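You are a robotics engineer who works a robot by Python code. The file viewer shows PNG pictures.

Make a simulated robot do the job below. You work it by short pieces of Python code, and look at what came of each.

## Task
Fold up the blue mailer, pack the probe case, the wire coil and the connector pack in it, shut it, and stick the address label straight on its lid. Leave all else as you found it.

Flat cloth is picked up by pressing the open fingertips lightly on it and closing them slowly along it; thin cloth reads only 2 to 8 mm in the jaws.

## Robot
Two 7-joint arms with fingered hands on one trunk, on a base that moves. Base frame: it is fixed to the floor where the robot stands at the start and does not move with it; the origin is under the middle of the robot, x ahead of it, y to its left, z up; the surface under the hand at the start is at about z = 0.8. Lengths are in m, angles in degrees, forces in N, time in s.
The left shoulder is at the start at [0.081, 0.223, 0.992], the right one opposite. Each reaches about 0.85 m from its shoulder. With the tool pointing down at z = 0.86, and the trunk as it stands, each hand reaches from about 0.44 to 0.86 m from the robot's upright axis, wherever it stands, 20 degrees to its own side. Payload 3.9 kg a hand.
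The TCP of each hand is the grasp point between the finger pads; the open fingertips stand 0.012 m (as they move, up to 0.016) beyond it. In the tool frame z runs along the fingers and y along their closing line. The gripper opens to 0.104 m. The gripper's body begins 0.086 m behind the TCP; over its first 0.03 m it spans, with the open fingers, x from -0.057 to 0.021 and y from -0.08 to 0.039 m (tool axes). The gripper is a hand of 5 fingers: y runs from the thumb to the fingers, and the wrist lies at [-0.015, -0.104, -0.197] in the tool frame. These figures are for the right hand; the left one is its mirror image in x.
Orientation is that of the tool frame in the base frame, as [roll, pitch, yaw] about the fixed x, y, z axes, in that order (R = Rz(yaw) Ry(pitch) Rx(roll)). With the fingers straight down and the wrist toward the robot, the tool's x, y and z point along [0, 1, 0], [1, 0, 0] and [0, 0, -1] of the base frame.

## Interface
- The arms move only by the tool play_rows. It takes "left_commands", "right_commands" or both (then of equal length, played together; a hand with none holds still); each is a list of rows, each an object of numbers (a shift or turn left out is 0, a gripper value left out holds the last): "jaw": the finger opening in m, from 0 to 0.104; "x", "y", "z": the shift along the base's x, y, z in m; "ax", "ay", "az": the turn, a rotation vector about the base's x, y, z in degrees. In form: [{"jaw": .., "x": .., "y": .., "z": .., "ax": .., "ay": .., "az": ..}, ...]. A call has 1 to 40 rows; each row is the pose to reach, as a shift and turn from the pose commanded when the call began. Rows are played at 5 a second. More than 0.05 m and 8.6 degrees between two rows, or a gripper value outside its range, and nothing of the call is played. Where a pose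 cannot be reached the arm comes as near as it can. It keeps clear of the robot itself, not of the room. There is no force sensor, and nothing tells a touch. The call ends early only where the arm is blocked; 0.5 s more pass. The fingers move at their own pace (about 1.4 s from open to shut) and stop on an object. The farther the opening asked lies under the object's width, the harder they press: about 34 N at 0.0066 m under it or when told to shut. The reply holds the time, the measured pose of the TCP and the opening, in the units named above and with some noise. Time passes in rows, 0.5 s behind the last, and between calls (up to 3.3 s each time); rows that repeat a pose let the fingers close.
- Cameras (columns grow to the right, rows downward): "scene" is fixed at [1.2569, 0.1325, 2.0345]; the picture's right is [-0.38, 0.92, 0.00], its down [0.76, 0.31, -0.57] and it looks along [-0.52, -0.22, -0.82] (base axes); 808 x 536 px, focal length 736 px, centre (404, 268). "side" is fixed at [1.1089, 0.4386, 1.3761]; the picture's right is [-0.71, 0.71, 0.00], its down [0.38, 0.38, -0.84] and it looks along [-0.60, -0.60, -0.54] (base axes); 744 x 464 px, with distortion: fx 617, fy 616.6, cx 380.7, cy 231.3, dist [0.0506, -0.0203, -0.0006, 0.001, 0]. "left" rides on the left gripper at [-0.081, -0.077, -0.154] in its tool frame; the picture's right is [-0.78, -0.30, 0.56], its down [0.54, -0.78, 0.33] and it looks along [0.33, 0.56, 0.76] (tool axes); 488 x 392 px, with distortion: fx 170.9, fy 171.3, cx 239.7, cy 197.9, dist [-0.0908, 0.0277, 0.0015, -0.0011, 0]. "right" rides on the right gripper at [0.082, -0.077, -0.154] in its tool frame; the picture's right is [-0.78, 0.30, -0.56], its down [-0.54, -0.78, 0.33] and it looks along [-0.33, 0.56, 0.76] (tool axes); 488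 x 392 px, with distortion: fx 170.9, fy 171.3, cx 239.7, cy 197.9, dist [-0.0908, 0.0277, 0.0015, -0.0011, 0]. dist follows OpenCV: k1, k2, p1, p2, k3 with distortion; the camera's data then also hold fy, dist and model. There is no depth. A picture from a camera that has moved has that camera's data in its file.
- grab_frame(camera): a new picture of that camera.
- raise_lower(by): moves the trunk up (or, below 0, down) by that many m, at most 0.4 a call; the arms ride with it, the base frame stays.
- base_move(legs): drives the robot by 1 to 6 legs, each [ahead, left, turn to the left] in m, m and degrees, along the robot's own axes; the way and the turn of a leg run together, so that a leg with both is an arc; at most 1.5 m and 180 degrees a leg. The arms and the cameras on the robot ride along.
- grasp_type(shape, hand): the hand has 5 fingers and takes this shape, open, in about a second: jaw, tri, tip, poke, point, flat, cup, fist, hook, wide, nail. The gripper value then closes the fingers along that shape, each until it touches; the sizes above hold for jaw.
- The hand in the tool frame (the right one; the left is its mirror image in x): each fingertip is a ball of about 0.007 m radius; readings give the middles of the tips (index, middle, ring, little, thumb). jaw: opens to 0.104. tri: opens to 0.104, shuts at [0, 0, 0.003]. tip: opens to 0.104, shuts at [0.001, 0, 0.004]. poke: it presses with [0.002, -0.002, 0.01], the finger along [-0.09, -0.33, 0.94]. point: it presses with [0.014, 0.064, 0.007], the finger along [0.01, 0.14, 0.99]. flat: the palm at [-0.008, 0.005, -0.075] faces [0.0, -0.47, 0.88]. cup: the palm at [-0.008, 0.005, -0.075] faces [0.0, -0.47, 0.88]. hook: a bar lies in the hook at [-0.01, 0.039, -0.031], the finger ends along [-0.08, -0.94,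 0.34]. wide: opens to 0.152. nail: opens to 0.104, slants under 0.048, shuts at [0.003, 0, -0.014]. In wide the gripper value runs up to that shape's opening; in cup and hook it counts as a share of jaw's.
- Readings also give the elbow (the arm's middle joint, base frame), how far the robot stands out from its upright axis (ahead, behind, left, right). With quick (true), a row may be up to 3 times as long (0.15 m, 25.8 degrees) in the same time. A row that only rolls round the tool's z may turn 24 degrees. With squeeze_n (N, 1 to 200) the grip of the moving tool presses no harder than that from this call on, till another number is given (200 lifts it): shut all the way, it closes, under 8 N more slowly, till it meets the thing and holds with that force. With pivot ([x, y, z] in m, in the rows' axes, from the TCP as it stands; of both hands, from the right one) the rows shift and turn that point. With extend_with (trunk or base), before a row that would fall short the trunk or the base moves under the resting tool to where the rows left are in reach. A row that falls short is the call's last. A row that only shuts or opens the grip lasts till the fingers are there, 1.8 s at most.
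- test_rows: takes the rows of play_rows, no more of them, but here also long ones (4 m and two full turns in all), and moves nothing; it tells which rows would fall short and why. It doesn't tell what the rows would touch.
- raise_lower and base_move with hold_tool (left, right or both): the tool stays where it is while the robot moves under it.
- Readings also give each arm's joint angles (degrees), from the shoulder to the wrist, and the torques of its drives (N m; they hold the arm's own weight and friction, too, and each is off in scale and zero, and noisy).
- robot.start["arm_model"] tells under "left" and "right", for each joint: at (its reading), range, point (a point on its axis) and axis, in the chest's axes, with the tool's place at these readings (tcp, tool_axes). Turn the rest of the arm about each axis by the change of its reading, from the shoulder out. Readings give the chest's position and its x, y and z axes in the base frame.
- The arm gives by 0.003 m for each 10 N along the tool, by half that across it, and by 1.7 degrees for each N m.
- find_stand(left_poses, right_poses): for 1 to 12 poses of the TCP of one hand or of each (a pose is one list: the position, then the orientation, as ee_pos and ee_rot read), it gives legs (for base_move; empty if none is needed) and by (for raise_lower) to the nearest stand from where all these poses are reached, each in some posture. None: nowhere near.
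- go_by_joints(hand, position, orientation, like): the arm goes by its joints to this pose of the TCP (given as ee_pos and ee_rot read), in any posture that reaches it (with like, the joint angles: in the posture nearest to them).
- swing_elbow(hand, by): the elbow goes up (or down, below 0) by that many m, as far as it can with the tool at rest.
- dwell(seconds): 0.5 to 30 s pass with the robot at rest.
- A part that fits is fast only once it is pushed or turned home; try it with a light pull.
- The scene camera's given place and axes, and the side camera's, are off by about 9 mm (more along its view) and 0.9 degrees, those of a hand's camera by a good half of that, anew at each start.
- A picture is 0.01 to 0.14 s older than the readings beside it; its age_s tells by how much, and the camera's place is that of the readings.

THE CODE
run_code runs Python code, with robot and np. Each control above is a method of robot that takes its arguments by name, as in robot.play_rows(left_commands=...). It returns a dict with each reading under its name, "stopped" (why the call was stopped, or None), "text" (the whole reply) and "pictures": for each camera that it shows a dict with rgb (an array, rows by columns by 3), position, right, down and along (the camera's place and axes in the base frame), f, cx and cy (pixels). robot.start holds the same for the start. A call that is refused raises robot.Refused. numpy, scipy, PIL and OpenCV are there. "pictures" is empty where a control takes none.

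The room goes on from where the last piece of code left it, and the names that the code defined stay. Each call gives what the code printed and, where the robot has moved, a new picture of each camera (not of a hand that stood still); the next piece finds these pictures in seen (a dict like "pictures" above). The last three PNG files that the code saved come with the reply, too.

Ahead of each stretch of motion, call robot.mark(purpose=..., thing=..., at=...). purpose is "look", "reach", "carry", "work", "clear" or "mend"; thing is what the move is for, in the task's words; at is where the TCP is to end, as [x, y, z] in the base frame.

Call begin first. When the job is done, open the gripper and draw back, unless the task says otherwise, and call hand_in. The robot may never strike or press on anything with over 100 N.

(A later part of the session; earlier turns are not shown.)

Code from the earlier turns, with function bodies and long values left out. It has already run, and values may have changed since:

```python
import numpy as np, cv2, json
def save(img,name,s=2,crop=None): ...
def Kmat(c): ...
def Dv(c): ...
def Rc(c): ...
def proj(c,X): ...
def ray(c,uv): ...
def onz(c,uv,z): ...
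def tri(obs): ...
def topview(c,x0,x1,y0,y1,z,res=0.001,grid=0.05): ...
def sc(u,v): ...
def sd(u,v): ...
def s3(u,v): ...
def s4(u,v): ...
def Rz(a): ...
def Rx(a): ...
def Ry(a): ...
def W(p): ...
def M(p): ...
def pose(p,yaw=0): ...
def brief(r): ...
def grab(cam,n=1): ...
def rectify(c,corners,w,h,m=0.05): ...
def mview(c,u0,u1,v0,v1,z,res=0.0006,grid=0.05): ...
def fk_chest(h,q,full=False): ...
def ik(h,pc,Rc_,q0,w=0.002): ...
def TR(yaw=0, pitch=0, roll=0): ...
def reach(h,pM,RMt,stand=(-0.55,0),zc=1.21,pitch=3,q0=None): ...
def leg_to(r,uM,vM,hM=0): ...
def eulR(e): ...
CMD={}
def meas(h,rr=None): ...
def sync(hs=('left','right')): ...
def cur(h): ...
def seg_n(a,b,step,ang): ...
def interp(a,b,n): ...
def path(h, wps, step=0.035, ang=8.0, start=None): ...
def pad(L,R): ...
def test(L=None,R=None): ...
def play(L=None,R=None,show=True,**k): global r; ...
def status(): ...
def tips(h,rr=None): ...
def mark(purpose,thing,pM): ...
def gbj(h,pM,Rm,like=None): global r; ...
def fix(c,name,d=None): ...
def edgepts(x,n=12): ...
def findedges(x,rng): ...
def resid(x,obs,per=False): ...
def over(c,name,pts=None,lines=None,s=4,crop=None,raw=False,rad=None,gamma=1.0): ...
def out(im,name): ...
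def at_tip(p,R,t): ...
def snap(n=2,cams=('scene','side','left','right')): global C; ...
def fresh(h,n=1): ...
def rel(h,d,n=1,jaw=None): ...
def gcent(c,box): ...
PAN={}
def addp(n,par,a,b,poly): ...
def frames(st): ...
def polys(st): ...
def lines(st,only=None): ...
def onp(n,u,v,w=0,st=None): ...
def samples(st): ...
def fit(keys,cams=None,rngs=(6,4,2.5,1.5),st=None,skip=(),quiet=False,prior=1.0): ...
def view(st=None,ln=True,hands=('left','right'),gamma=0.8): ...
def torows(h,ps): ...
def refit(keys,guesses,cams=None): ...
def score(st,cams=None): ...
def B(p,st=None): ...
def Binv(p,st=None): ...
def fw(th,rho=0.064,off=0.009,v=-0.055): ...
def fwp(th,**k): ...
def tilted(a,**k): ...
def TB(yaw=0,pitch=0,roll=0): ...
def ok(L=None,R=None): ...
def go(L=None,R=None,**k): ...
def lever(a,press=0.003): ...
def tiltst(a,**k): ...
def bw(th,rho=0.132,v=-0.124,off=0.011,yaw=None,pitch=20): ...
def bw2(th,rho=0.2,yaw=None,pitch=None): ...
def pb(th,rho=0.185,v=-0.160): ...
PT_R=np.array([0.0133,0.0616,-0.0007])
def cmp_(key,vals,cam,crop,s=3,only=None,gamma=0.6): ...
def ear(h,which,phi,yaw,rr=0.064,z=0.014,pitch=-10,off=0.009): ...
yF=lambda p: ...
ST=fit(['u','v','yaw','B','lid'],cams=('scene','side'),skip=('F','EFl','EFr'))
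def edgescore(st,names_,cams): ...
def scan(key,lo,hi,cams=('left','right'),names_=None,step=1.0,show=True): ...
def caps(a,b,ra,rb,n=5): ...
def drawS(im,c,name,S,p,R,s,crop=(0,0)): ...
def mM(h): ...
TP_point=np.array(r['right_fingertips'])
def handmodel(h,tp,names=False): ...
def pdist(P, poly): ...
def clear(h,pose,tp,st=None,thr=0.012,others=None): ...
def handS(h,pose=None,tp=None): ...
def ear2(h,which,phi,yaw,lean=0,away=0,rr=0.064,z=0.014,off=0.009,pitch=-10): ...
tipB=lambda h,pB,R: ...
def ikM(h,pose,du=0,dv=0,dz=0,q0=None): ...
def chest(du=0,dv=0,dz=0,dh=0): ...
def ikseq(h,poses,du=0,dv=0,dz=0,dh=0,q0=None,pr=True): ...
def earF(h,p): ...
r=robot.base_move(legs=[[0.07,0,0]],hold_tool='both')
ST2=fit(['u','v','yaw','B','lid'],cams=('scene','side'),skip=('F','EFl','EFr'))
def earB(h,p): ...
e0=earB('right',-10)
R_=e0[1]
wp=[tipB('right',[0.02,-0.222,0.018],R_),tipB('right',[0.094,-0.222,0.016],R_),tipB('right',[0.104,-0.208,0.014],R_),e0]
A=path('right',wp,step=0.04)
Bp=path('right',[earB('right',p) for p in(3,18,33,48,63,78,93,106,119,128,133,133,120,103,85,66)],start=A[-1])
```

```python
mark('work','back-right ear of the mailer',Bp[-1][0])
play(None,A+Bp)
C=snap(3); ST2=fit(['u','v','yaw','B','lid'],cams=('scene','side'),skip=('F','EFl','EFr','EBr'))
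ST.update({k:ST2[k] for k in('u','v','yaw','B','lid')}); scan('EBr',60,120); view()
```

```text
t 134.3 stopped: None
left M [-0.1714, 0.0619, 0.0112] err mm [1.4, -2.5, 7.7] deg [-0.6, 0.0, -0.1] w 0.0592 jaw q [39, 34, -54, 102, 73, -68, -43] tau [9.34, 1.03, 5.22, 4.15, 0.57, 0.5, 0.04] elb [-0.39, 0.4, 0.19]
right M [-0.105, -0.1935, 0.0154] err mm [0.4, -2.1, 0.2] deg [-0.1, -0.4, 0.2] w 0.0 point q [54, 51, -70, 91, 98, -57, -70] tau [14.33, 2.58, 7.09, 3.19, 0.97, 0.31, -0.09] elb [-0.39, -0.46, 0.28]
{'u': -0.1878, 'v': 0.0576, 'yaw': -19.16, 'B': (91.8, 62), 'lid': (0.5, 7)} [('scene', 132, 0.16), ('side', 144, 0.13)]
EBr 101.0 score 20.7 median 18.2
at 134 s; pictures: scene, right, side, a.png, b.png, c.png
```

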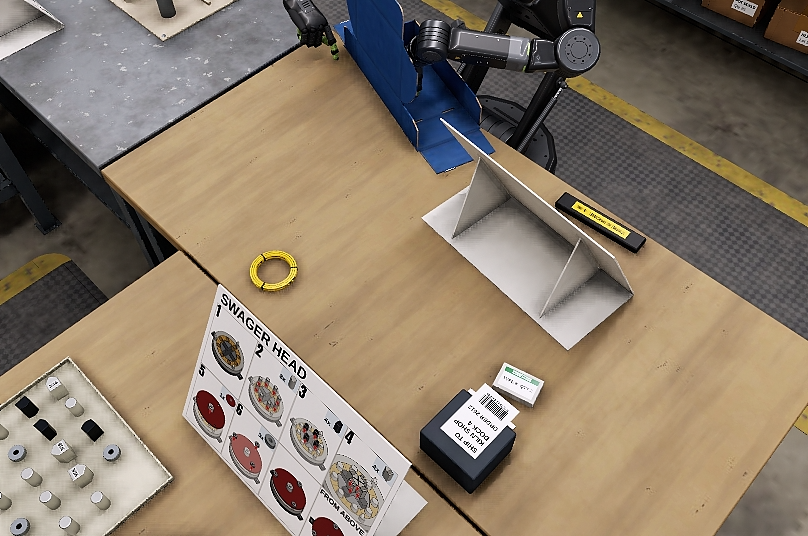

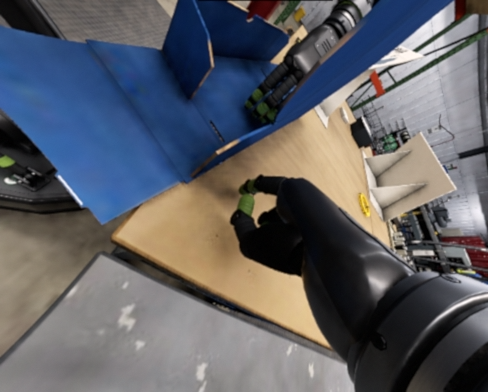

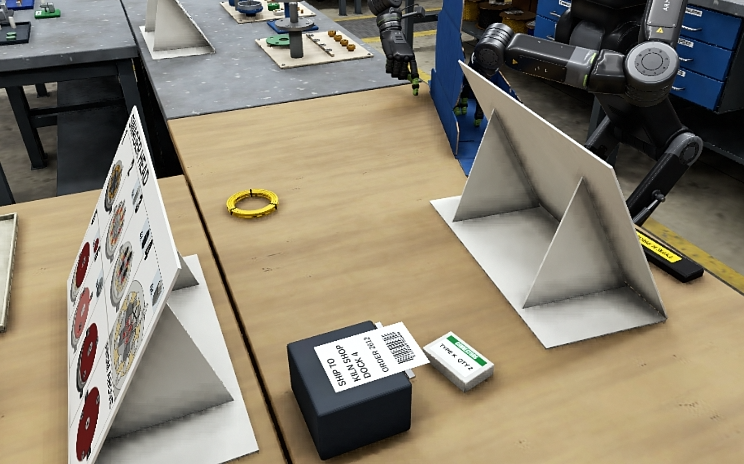

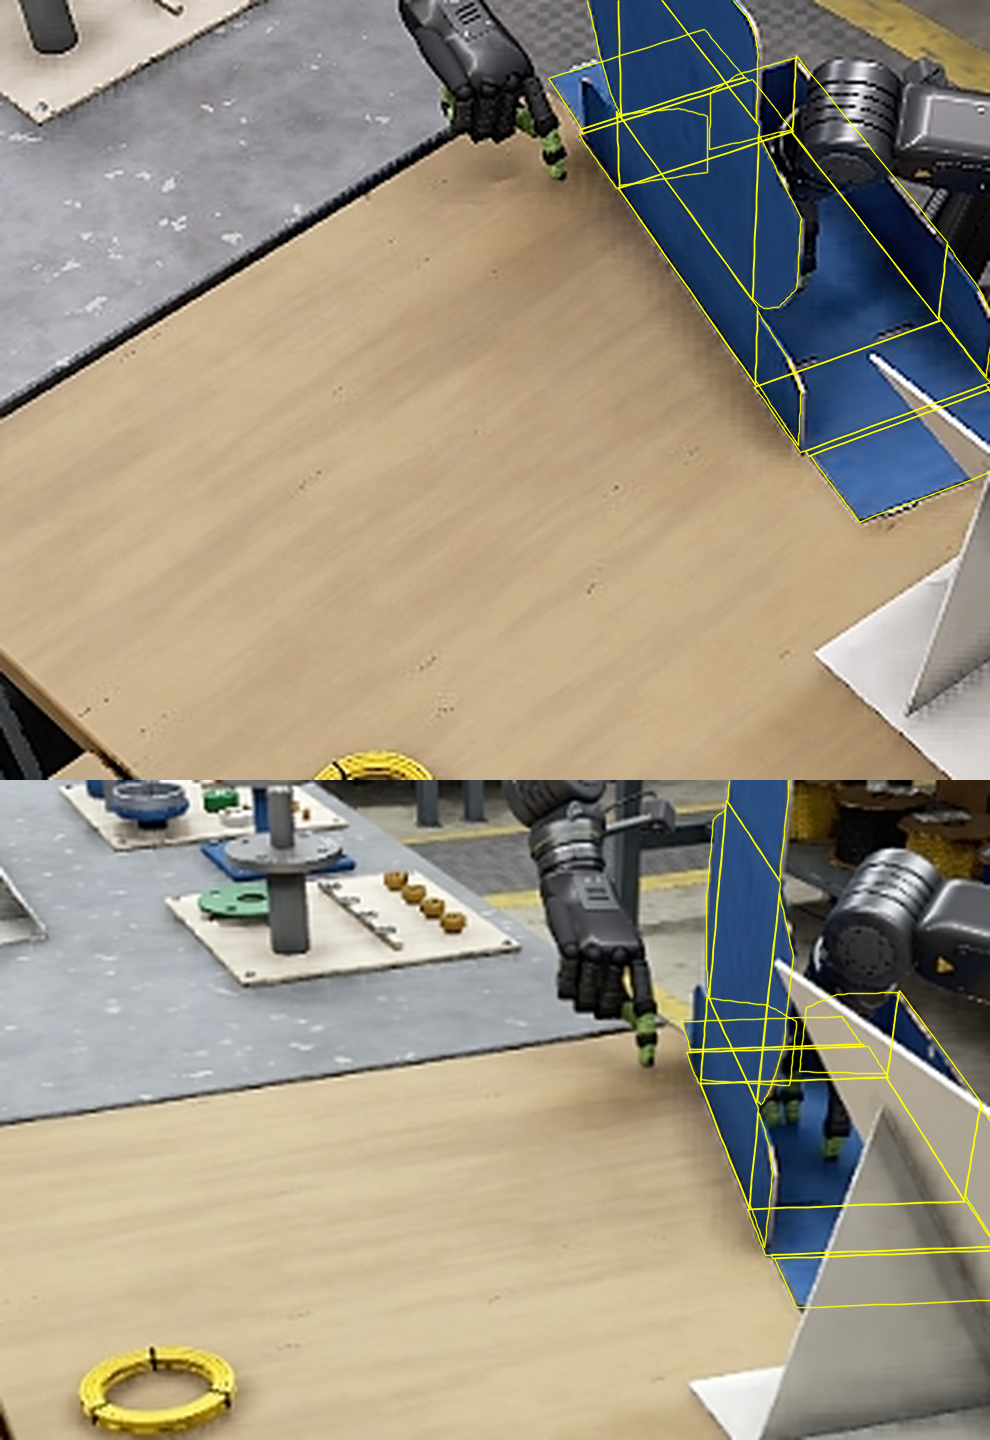

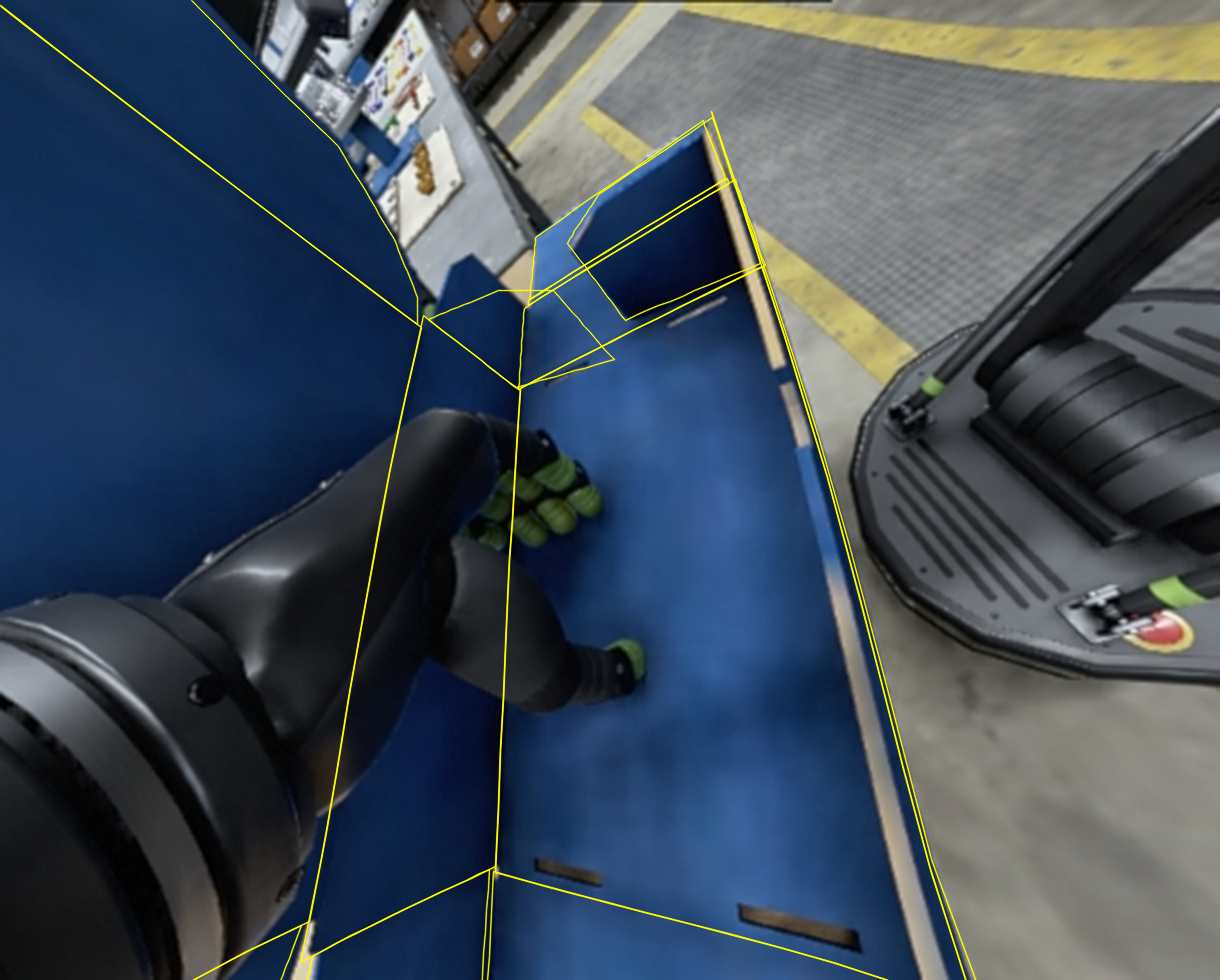

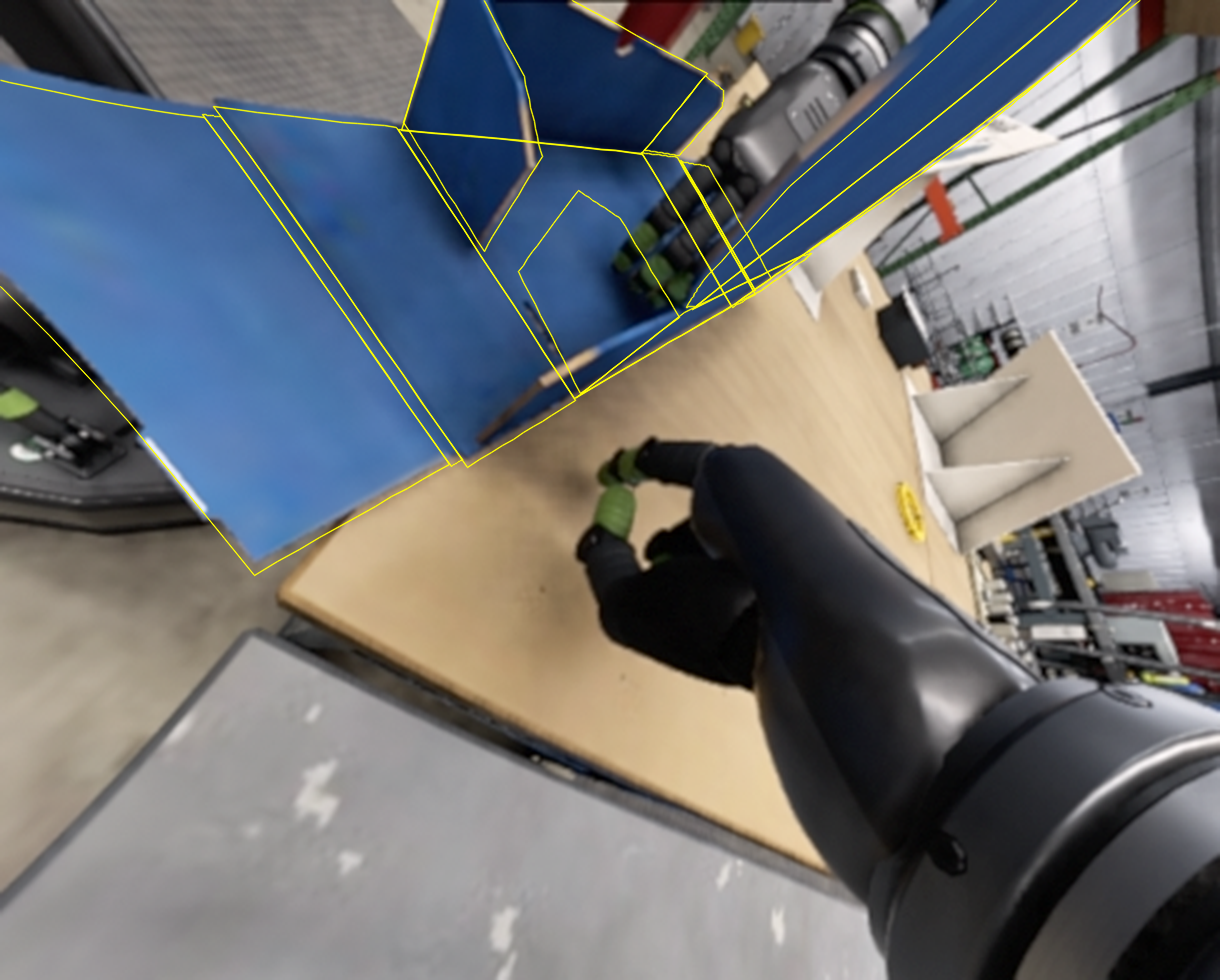

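```python
sync(); CMD['left'][2]=0.06
scan('EBr',0,45,cams=('left','right','scene','side')); scan('EFr',70,110); 
print(r['right_fingertips'])
def com(st):
    Fr=frames(st); m=0; c=np.zeros(3)
    for n,(par,a,b,poly) in PAN.items():
        mo=cv2.moments((poly[:,:2]*1000).astype(np.float32)); R,t=Fr[n]; w=abs(mo['m00'])
        c+=w*(R@np.array([mo['m10']/mo['m00'],mo['m01']/mo['m00'],0])/1000+t); m+=w
    return c/m
print('com',com(ST))
def rotst(st,piv,a):
    p=B(piv,st); c=Rz(a)@(np.array([st['u'],st['v'],0])-p*[1,1,0])+p; return {**st,'u':c[0],'v':c[1],'yaw':st['yaw']+a}
piv=[0.02,0.10,0]; SF=rotst(ST,piv,20); print(SF['u'],SF['v'],SF['yaw'])
def tipM(h,pM,R): return (at_tip(pM,R,PT_R*[1 if h=='right' else -1,1,1]),R,np.nan)
Rp=TR(98,-8)
wp=[tipM('right',B([0.115,-0.225,0.03]),Rp),tipM('right',B([0.03,-0.25,0.03]),Rp),tipM('right',B([-0.085,-0.25,0.022]),Rp),tipM('right',B([-0.103,-0.25,0.008]),Rp),tipM('right',B([-0.099,-0.25,-0.007]),Rp)]
A=path('right',wp,step=0.042)
for a in A: print(np.round(Binv(a[0]+a[1]@PT_R),3),clear('right',a,TP_point))
P=[]
for a in np.linspace(0,20,8):
    s_=rotst(ST,piv,a); P.append(tipM('right',B([-0.085,-0.25,-0.007],s_),Rp)); print(np.round(P[-1][0]+Rp@PT_R,3),clear('right',P[-1],TP_point,s_))
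P=path('right',P,start=A[-1])
ikseq('right',A+P); print(ok(None,A+P))
```

```text
EBr 2.0 score 86.5 median 48.5
EFr 85.0 score 36.1 median 25.7
[[0.0127, 0.0632, -0.0001], [-0.0096, -0.0064, -0.0581], [-0.0248, -0.0106, -0.0627], [-0.0369, -0.0104, -0.0669], [0.0177, 0.0312, -0.0268]]
com [-0.16509055  0.05057681  0.06827323]
-0.1545694565557133 0.045239095383062644 0.8426731264301672
[ 0.12  -0.191  0.022] []
[ 0.115 -0.225  0.03 ] []
[ 0.087 -0.233  0.03 ] []
[ 0.058 -0.242  0.03 ] []
[ 0.03 -0.25  0.03] []
[-0.008 -0.25   0.027] []
[-0.047 -0.25   0.025] []
[-0.085 -0.25   0.022] []
[-0.103 -0.25   0.008] []
[-0.099 -0.25  -0.007] []
[-0.35  -0.151 -0.007] ['Ir:i2 -1']
[-0.335 -0.161 -0.007] ['Ir:i2 -1']
[-0.32  -0.17  -0.007] ['Ir:i2 -1']
[-0.304 -0.179 -0.007] ['Ir:i2 -1']
[-0.287 -0.187 -0.007] ['Ir:i2 -1']
[-0.27  -0.194 -0.007] ['Ir:i2 -1']
[-0.253 -0.201 -0.007] ['Ir:i2 -1']
[-0.236 -0.206 -0.007] ['Ir:i2 -1']
right max err 0 mm 0.0 deg qmin [42, 53, -80, 91, 72, -69, -70] qmax [59, 73, -71, 134, 98, -49, -43]
True
at 134 s; pictures: scene, side
```

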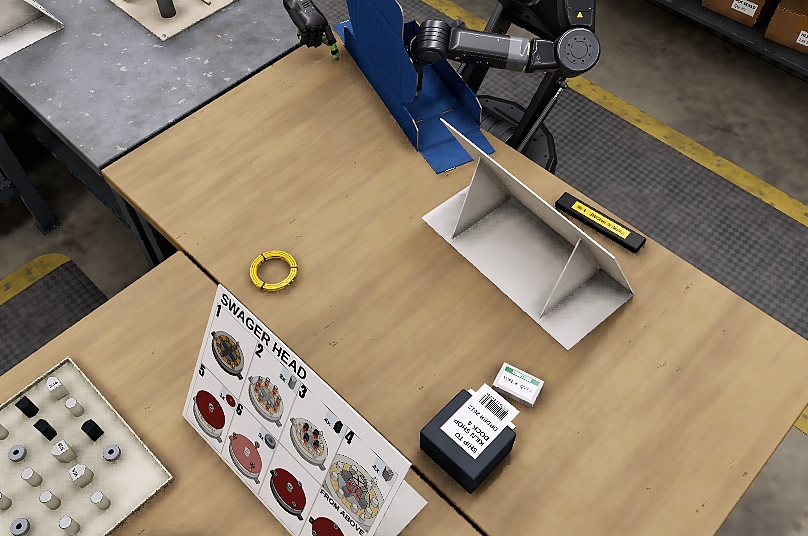

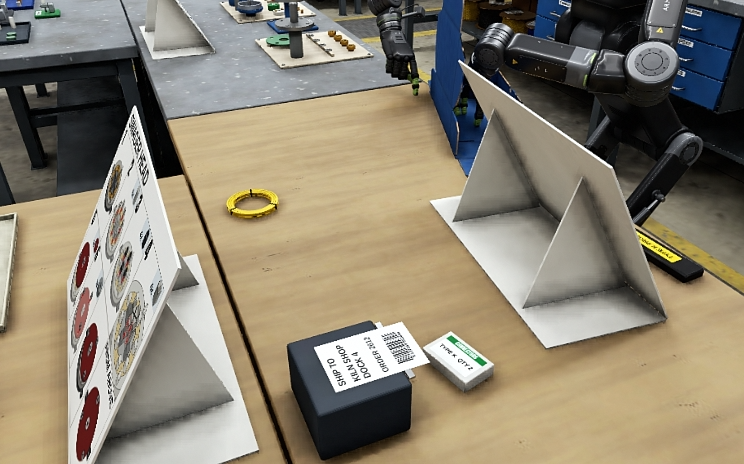

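```python
l0=cur('left')
LA=path('left',[(l0[0]+[-0.006,0,0.010],None,None,-3)]); LA+= [LA[-1]]*(len(A)-3)
hl=(B([0.0,0.012,0.022],SF),Rz(SF['yaw'])@TR(-90),0.104)
LP=path('left',[(LA[-1][0],None,None,-3),(hl[0],hl[1],0.104,-(len(P)-3))],start=LA[-1])
print(len(A),len(P),len(LP))
mark('mend','blue mailer (turn it back square)',P[-1][0])
go(LA+LP,A+P)
C=snap(3); ST.update(refit(['u','v','yaw','B','lid'],[dict(u=SF['u']+du,v=SF['v']+dv,yaw=SF['yaw']+dy) for du in(-.012,0,.012) for dv in(-.015,0,.015) for dy in(-3,0,3)],cams=('scene','side'))); view()
```

```text
10 8 8
t 138.4 stopped: None
left M [-0.1521, 0.0571, 0.0249] err mm [2.7, -0.1, 2.4] deg [0.2, 0.3, 0.0] w 0.1037 jaw q [41, 32, -54, 100, 72, -69, -41] tau [9.74, 1.35, 4.89, 4.25, 0.44, 0.58, 0.04] elb [-0.38, 0.39, 0.19]
right M [-0.2142, -0.2638, 0.0035] err mm [0.0, 0.8, 2.1] deg [0.1, 0.0, -0.0] w 0.0 point q [52, 66, -76, 106, 96, -58, -69] tau [9.68, 4.85, 5.98, 3.11, 0.93, 0.31, -0.07] elb [-0.45, -0.51, 0.32]
{'u': -0.1484, 'v': 0.0442, 'yaw': -0.19, 'B': (92.3, 64), 'lid': (0.3, 3)} [('scene', 171, 0.18), ('side', 147, 0.2)]
at 138 s; pictures: scene, right, left, side, a.png, b.png, c.png
```

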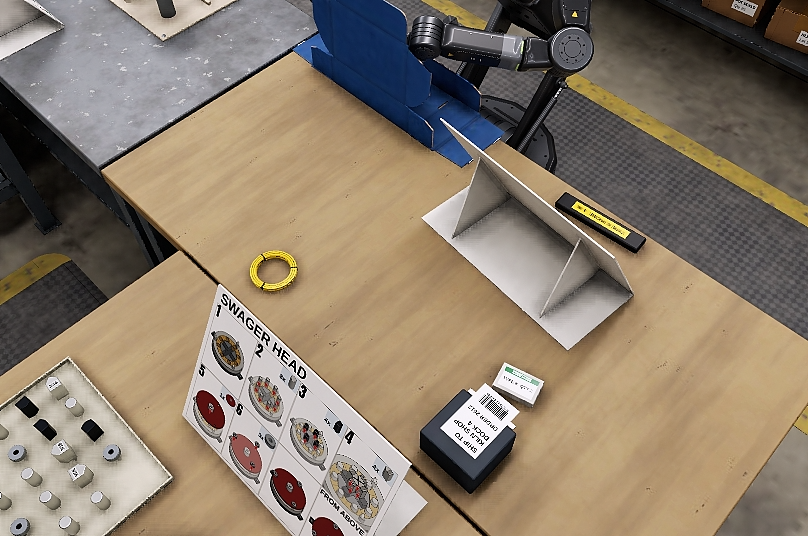

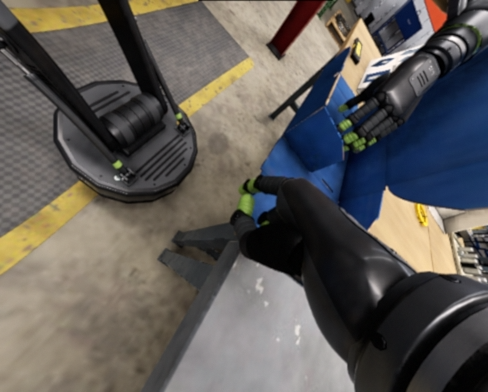

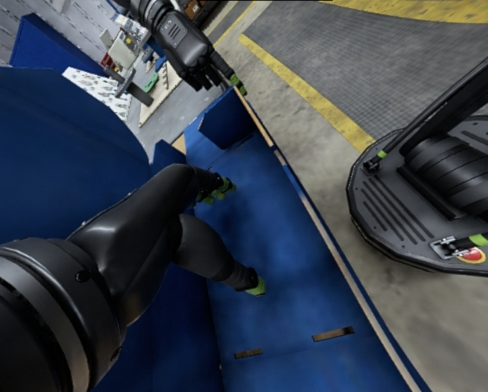

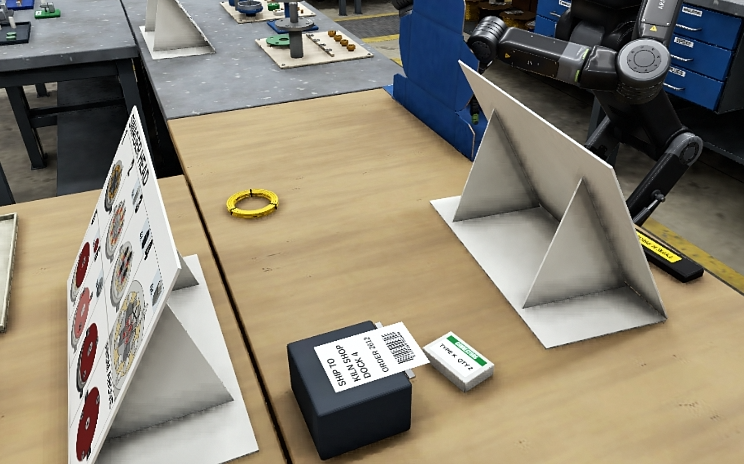

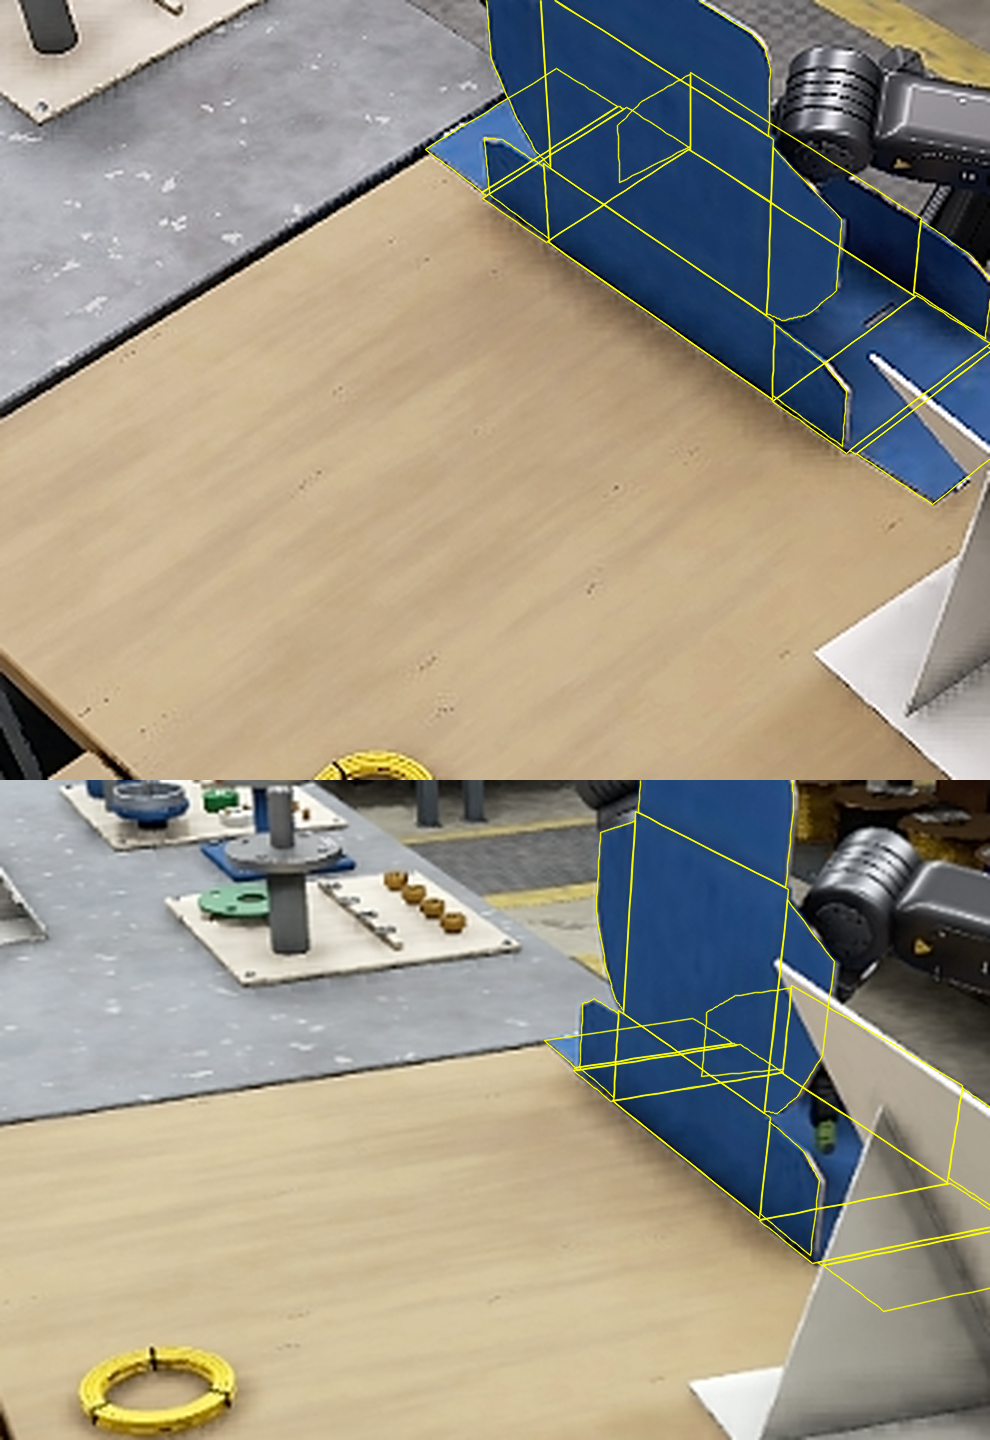

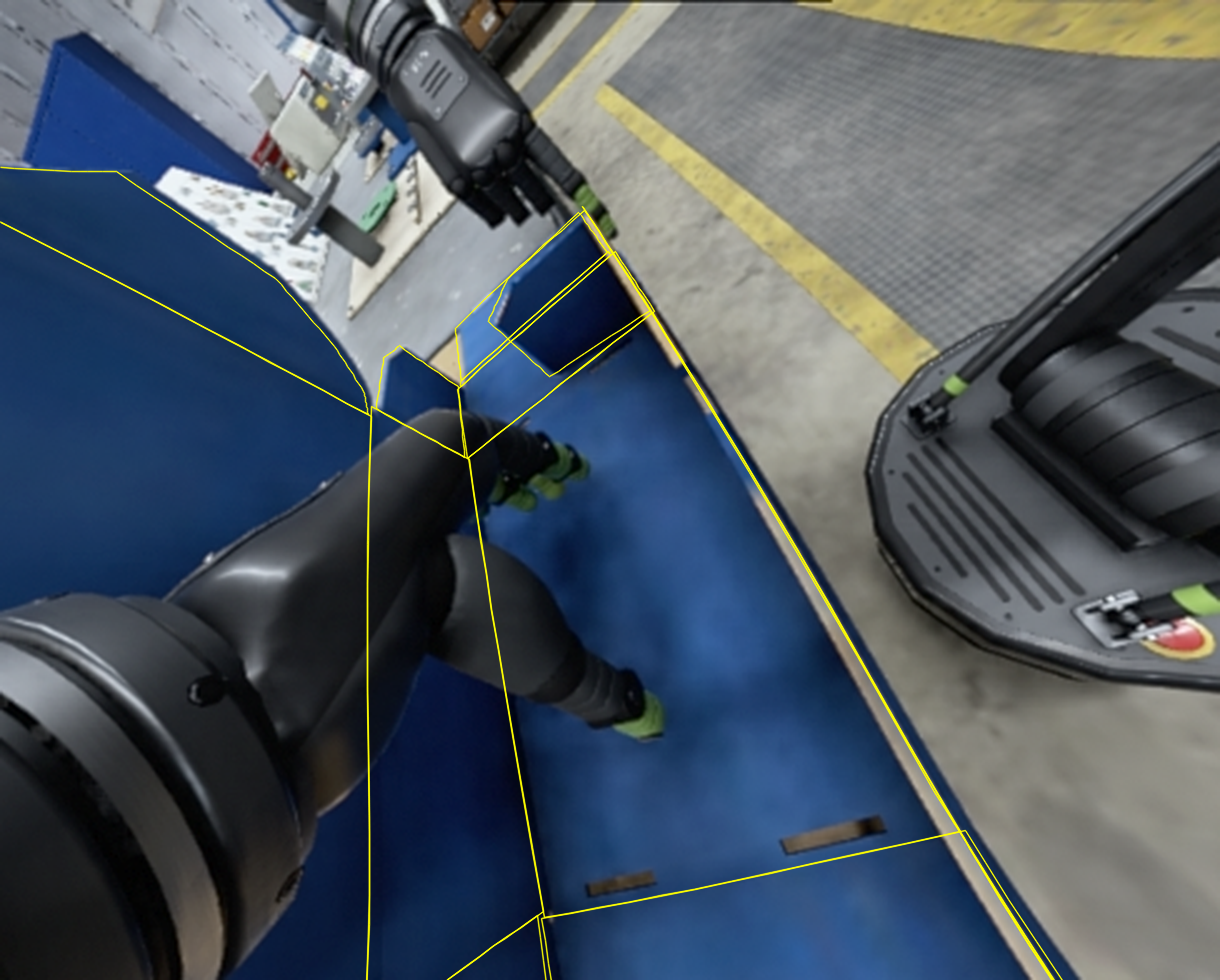

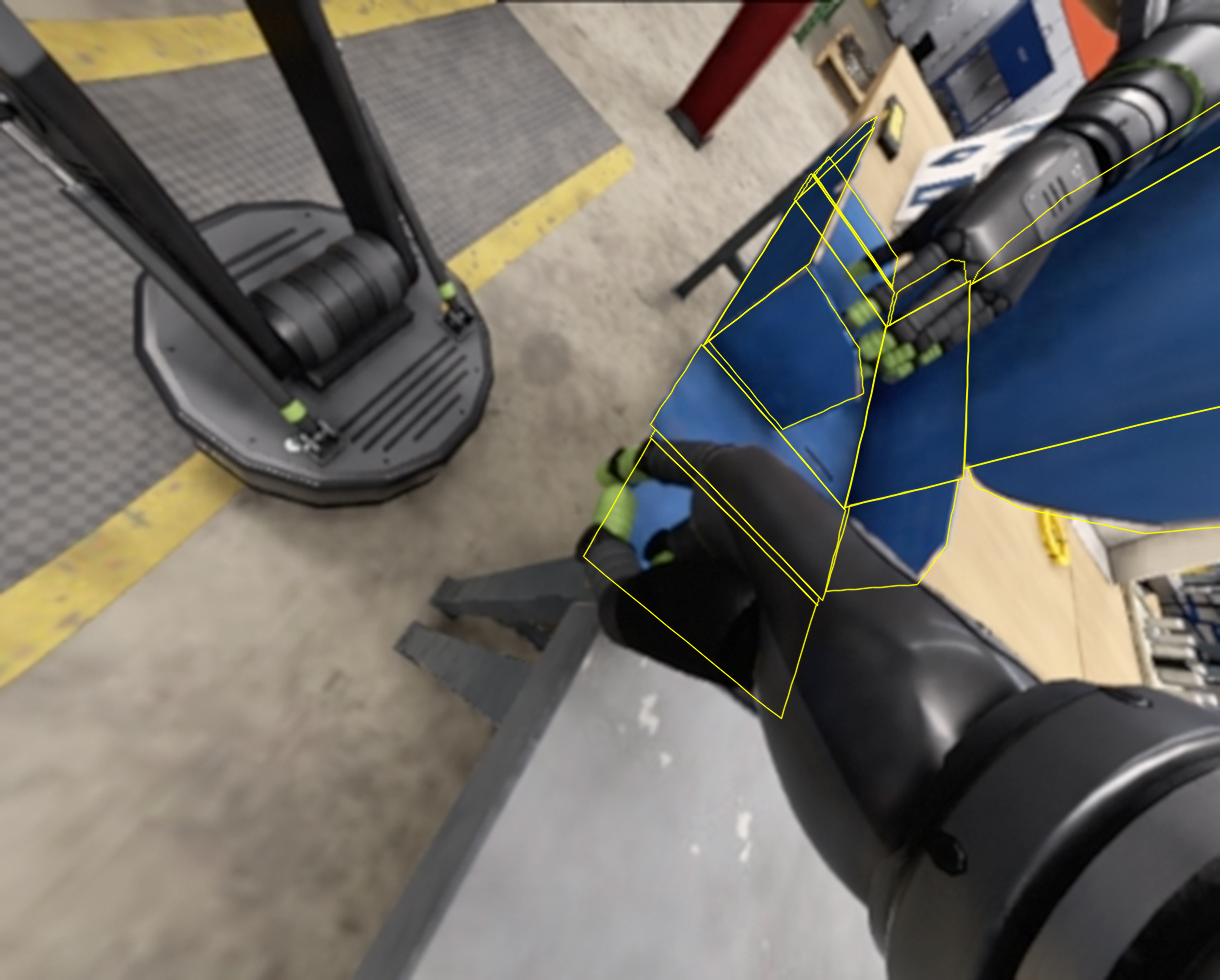

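```python
sync()
def earB(h,p):
    y=np.interp(p,[0,60,90,133],[80,88,88,80]); ln=np.interp(p,[0,60,100,133],[5,10,8,10]); aw=np.interp(p,[0,60,100,133],[3,6,10,9])
    return ear2(h,'B',p,y,ln,aw)
HL=(B([0.0,0.014,0.0115-0.0095]),TB(-90),0.104); LS=handS('left',(HL[0]+[0,0,0.009],HL[1]))
print(clear('left',(HL[0]+[0,0,0.009],HL[1]),r['left_fingertips'],{**ST,'EBr':135},thr=0.02))
for p in(-12,0,30,60,90,105,120,133): print(p,clear('right',earB('right',p),TP_point,{**ST,'EBr':max(p,0)},others={'L':LS}))
e0=earB('right',-10); R_=e0[1]; Rp=cur('right')[1]
wp=[tipB('right',[-0.092,-0.248,0.018],Rp),tipB('right',[-0.06,-0.242,0.024],Rp),tipB('right',[0.05,-0.224,0.018],R_),tipB('right',[0.094,-0.222,0.016],R_),tipB('right',[0.104,-0.208,0.014],R_),e0]
A=path('right',wp,step=0.046)
for a in A: print(np.round(Binv(a[0]+a[1]@PT_R),3),clear('right',a,TP_point))
Bp=path('right',[earB('right',p) for p in(3,18,33,48,63,78,93,106,119,128,133,133,120,103,85,66)],start=A[-1])
LA=path('left',[(HL[0]+[0,0,0.013],HL[1],0.104,-2),(*HL,-3)])
print(len(A),len(Bp),ok(LA,A+Bp))
```

```text
['base:mT -0', 'lid:wrist 15', 'Wl:wrist 15']
-12 ['EBr:tT 11']
0 ['EBr:iT -1', 'Sr:iT 9']
30 ['EBr:iT -1', 'Sr:iT 7']
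60 ['EBr:iT -1', 'Sr:iT 7']
90 ['base:iT 8', 'EBr:iT -1', 'Sr:iT 7', 'Wr:palm 11']
105 ['base:iT 7', 'EFr:i1 8', 'EBr:iT -2', 'Sr:iT 10', 'Wr:l1 8']
120 ['base:iT 7', 'EFr:t2 4', 'EBr:iT -2', 'Wr:l1 9']
133 ['base:iT 7', 'lid:l1 6', 'EFr:t2 4', 'EBr:iT -2', 'Wr:l1 5']
[-0.092 -0.248  0.018] []
[-0.06  -0.242  0.024] []
[-0.024 -0.235  0.022] []
[ 0.013 -0.229  0.02 ] []
[ 0.05  -0.224  0.018] ['Ir:iT 11']
[ 0.094 -0.222  0.016] []
[ 0.104 -0.208  0.014] []
[ 0.101 -0.19   0.014] ['EBr:tT 11']
8 16 True
at 138 s; pictures: scene, side
```

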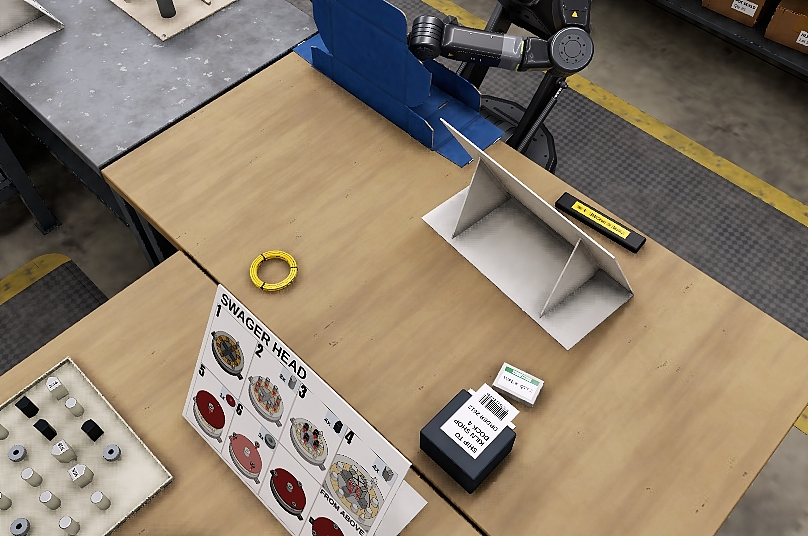

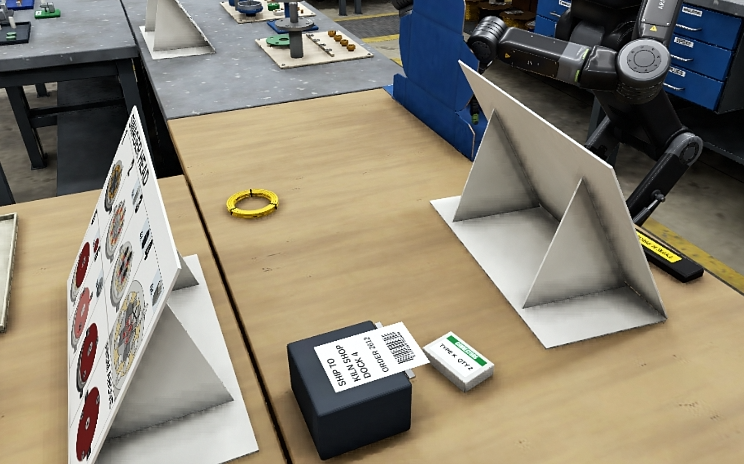

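```python
mark('work','back-right ear of the mailer',Bp[-1][0])
play(LA,A+Bp[:4])
C=snap(2); ST2=fit(['u','v','yaw','B','lid'],cams=('scene','side'),skip=('F','EFl','EFr','EBr'))
```

```text
t 141.4 stopped: None
left M [-0.1488, 0.0586, 0.0092] err mm [-0.5, 0.4, 6.7] deg [-1.9, -0.3, -0.5] w 0.0979 jaw q [40, 32, -54, 96, 75, -67, -47] tau [6.1, 3.22, 0.46, -1.38, -2.76, -0.39, -0.13] elb [-0.38, 0.39, 0.19]
right M [-0.0993, -0.196, 0.0126] err mm [0.7, 0.3, -1.5] deg [-0.1, -0.3, -0.0] w 0.0962 point q [55, 50, -71, 88, 99, -56, -64] tau [13.33, 3.01, 6.38, 4.32, 1.06, 0.42, -0.17] elb [-0.39, -0.46, 0.28]
{'u': -0.1484, 'v': 0.0445, 'yaw': -0.19, 'B': (92.8, 64), 'lid': (-0.2, 2)} [('scene', 143, 0.12), ('side', 122, 0.21)]
at 142 s; pictures: scene, right, left, side
```

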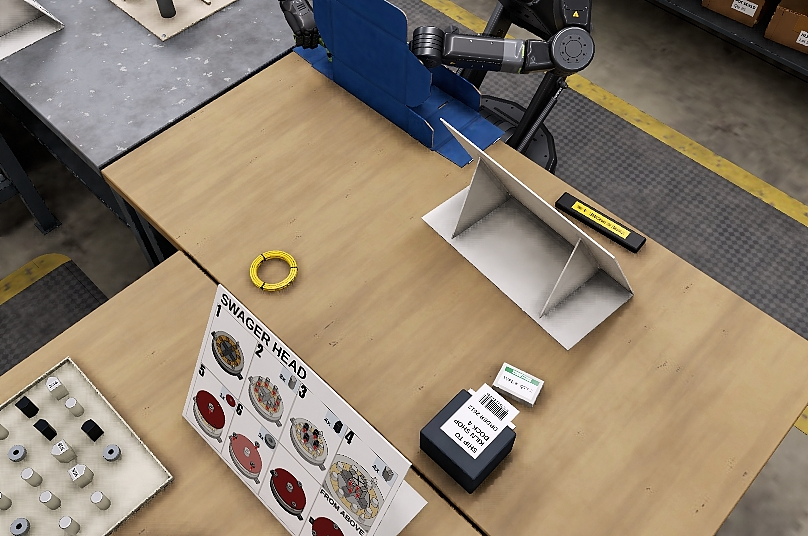

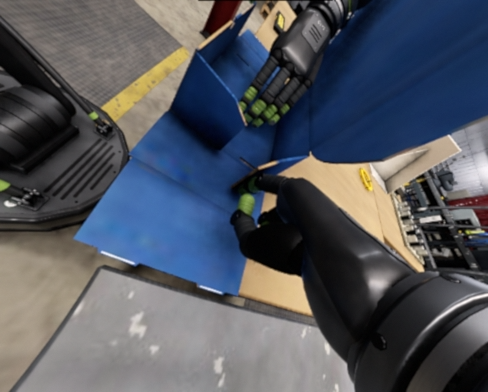

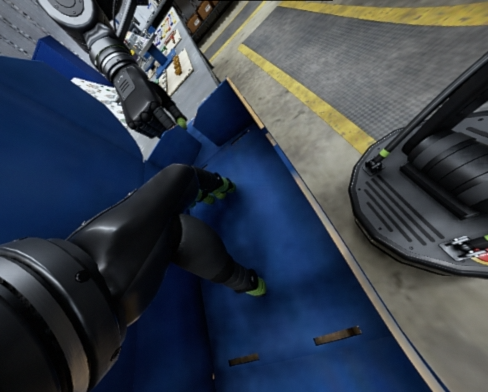

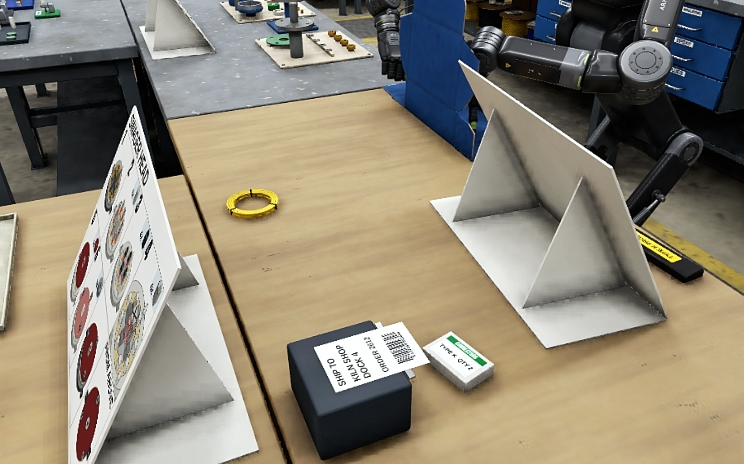

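```python
play(None,Bp[4:])
C=snap(3); ST2=fit(['u','v','yaw','B','lid'],cams=('scene','side'),skip=('F','EFl','EFr','EBr'))
ST.update({k:ST2[k] for k in('u','v','yaw','B','lid')}); scan('EBr',60,120); scan('EFr',60,120); view()
```

```text
t 144.5 stopped: None
left M [-0.1502, 0.0572, 0.0106] err mm [-1.9, -1.0, 8.1] deg [-1.6, -0.3, -0.1] w 0.096 jaw q [40, 32, -54, 96, 74, -67, -46] tau [5.08, 4.3, 0.24, -1.54, -2.91, -0.4, -0.06] elb [-0.38, 0.39, 0.19]
right M [-0.1128, -0.181, 0.013] err mm [-1.0, -0.2, -1.9] deg [0.4, -0.3, -0.1] w 0.0962 point q [55, 52, -73, 94, 96, -51, -62] tau [13.79, 2.79, 6.89, 3.26, 0.75, 0.41, -0.09] elb [-0.39, -0.47, 0.28]
{'u': -0.1484, 'v': 0.0442, 'yaw': -0.22, 'B': (92.6, 64), 'lid': (-0.2, 2)} [('scene', 144, 0.13), ('side', 120, 0.19)]
EBr 87.0 score 40.6 median 27.1
EFr 85.0 score 43.6 median 31.0
at 146 s; pictures: scene, right, left, side, a.png, b.png, c.png
```

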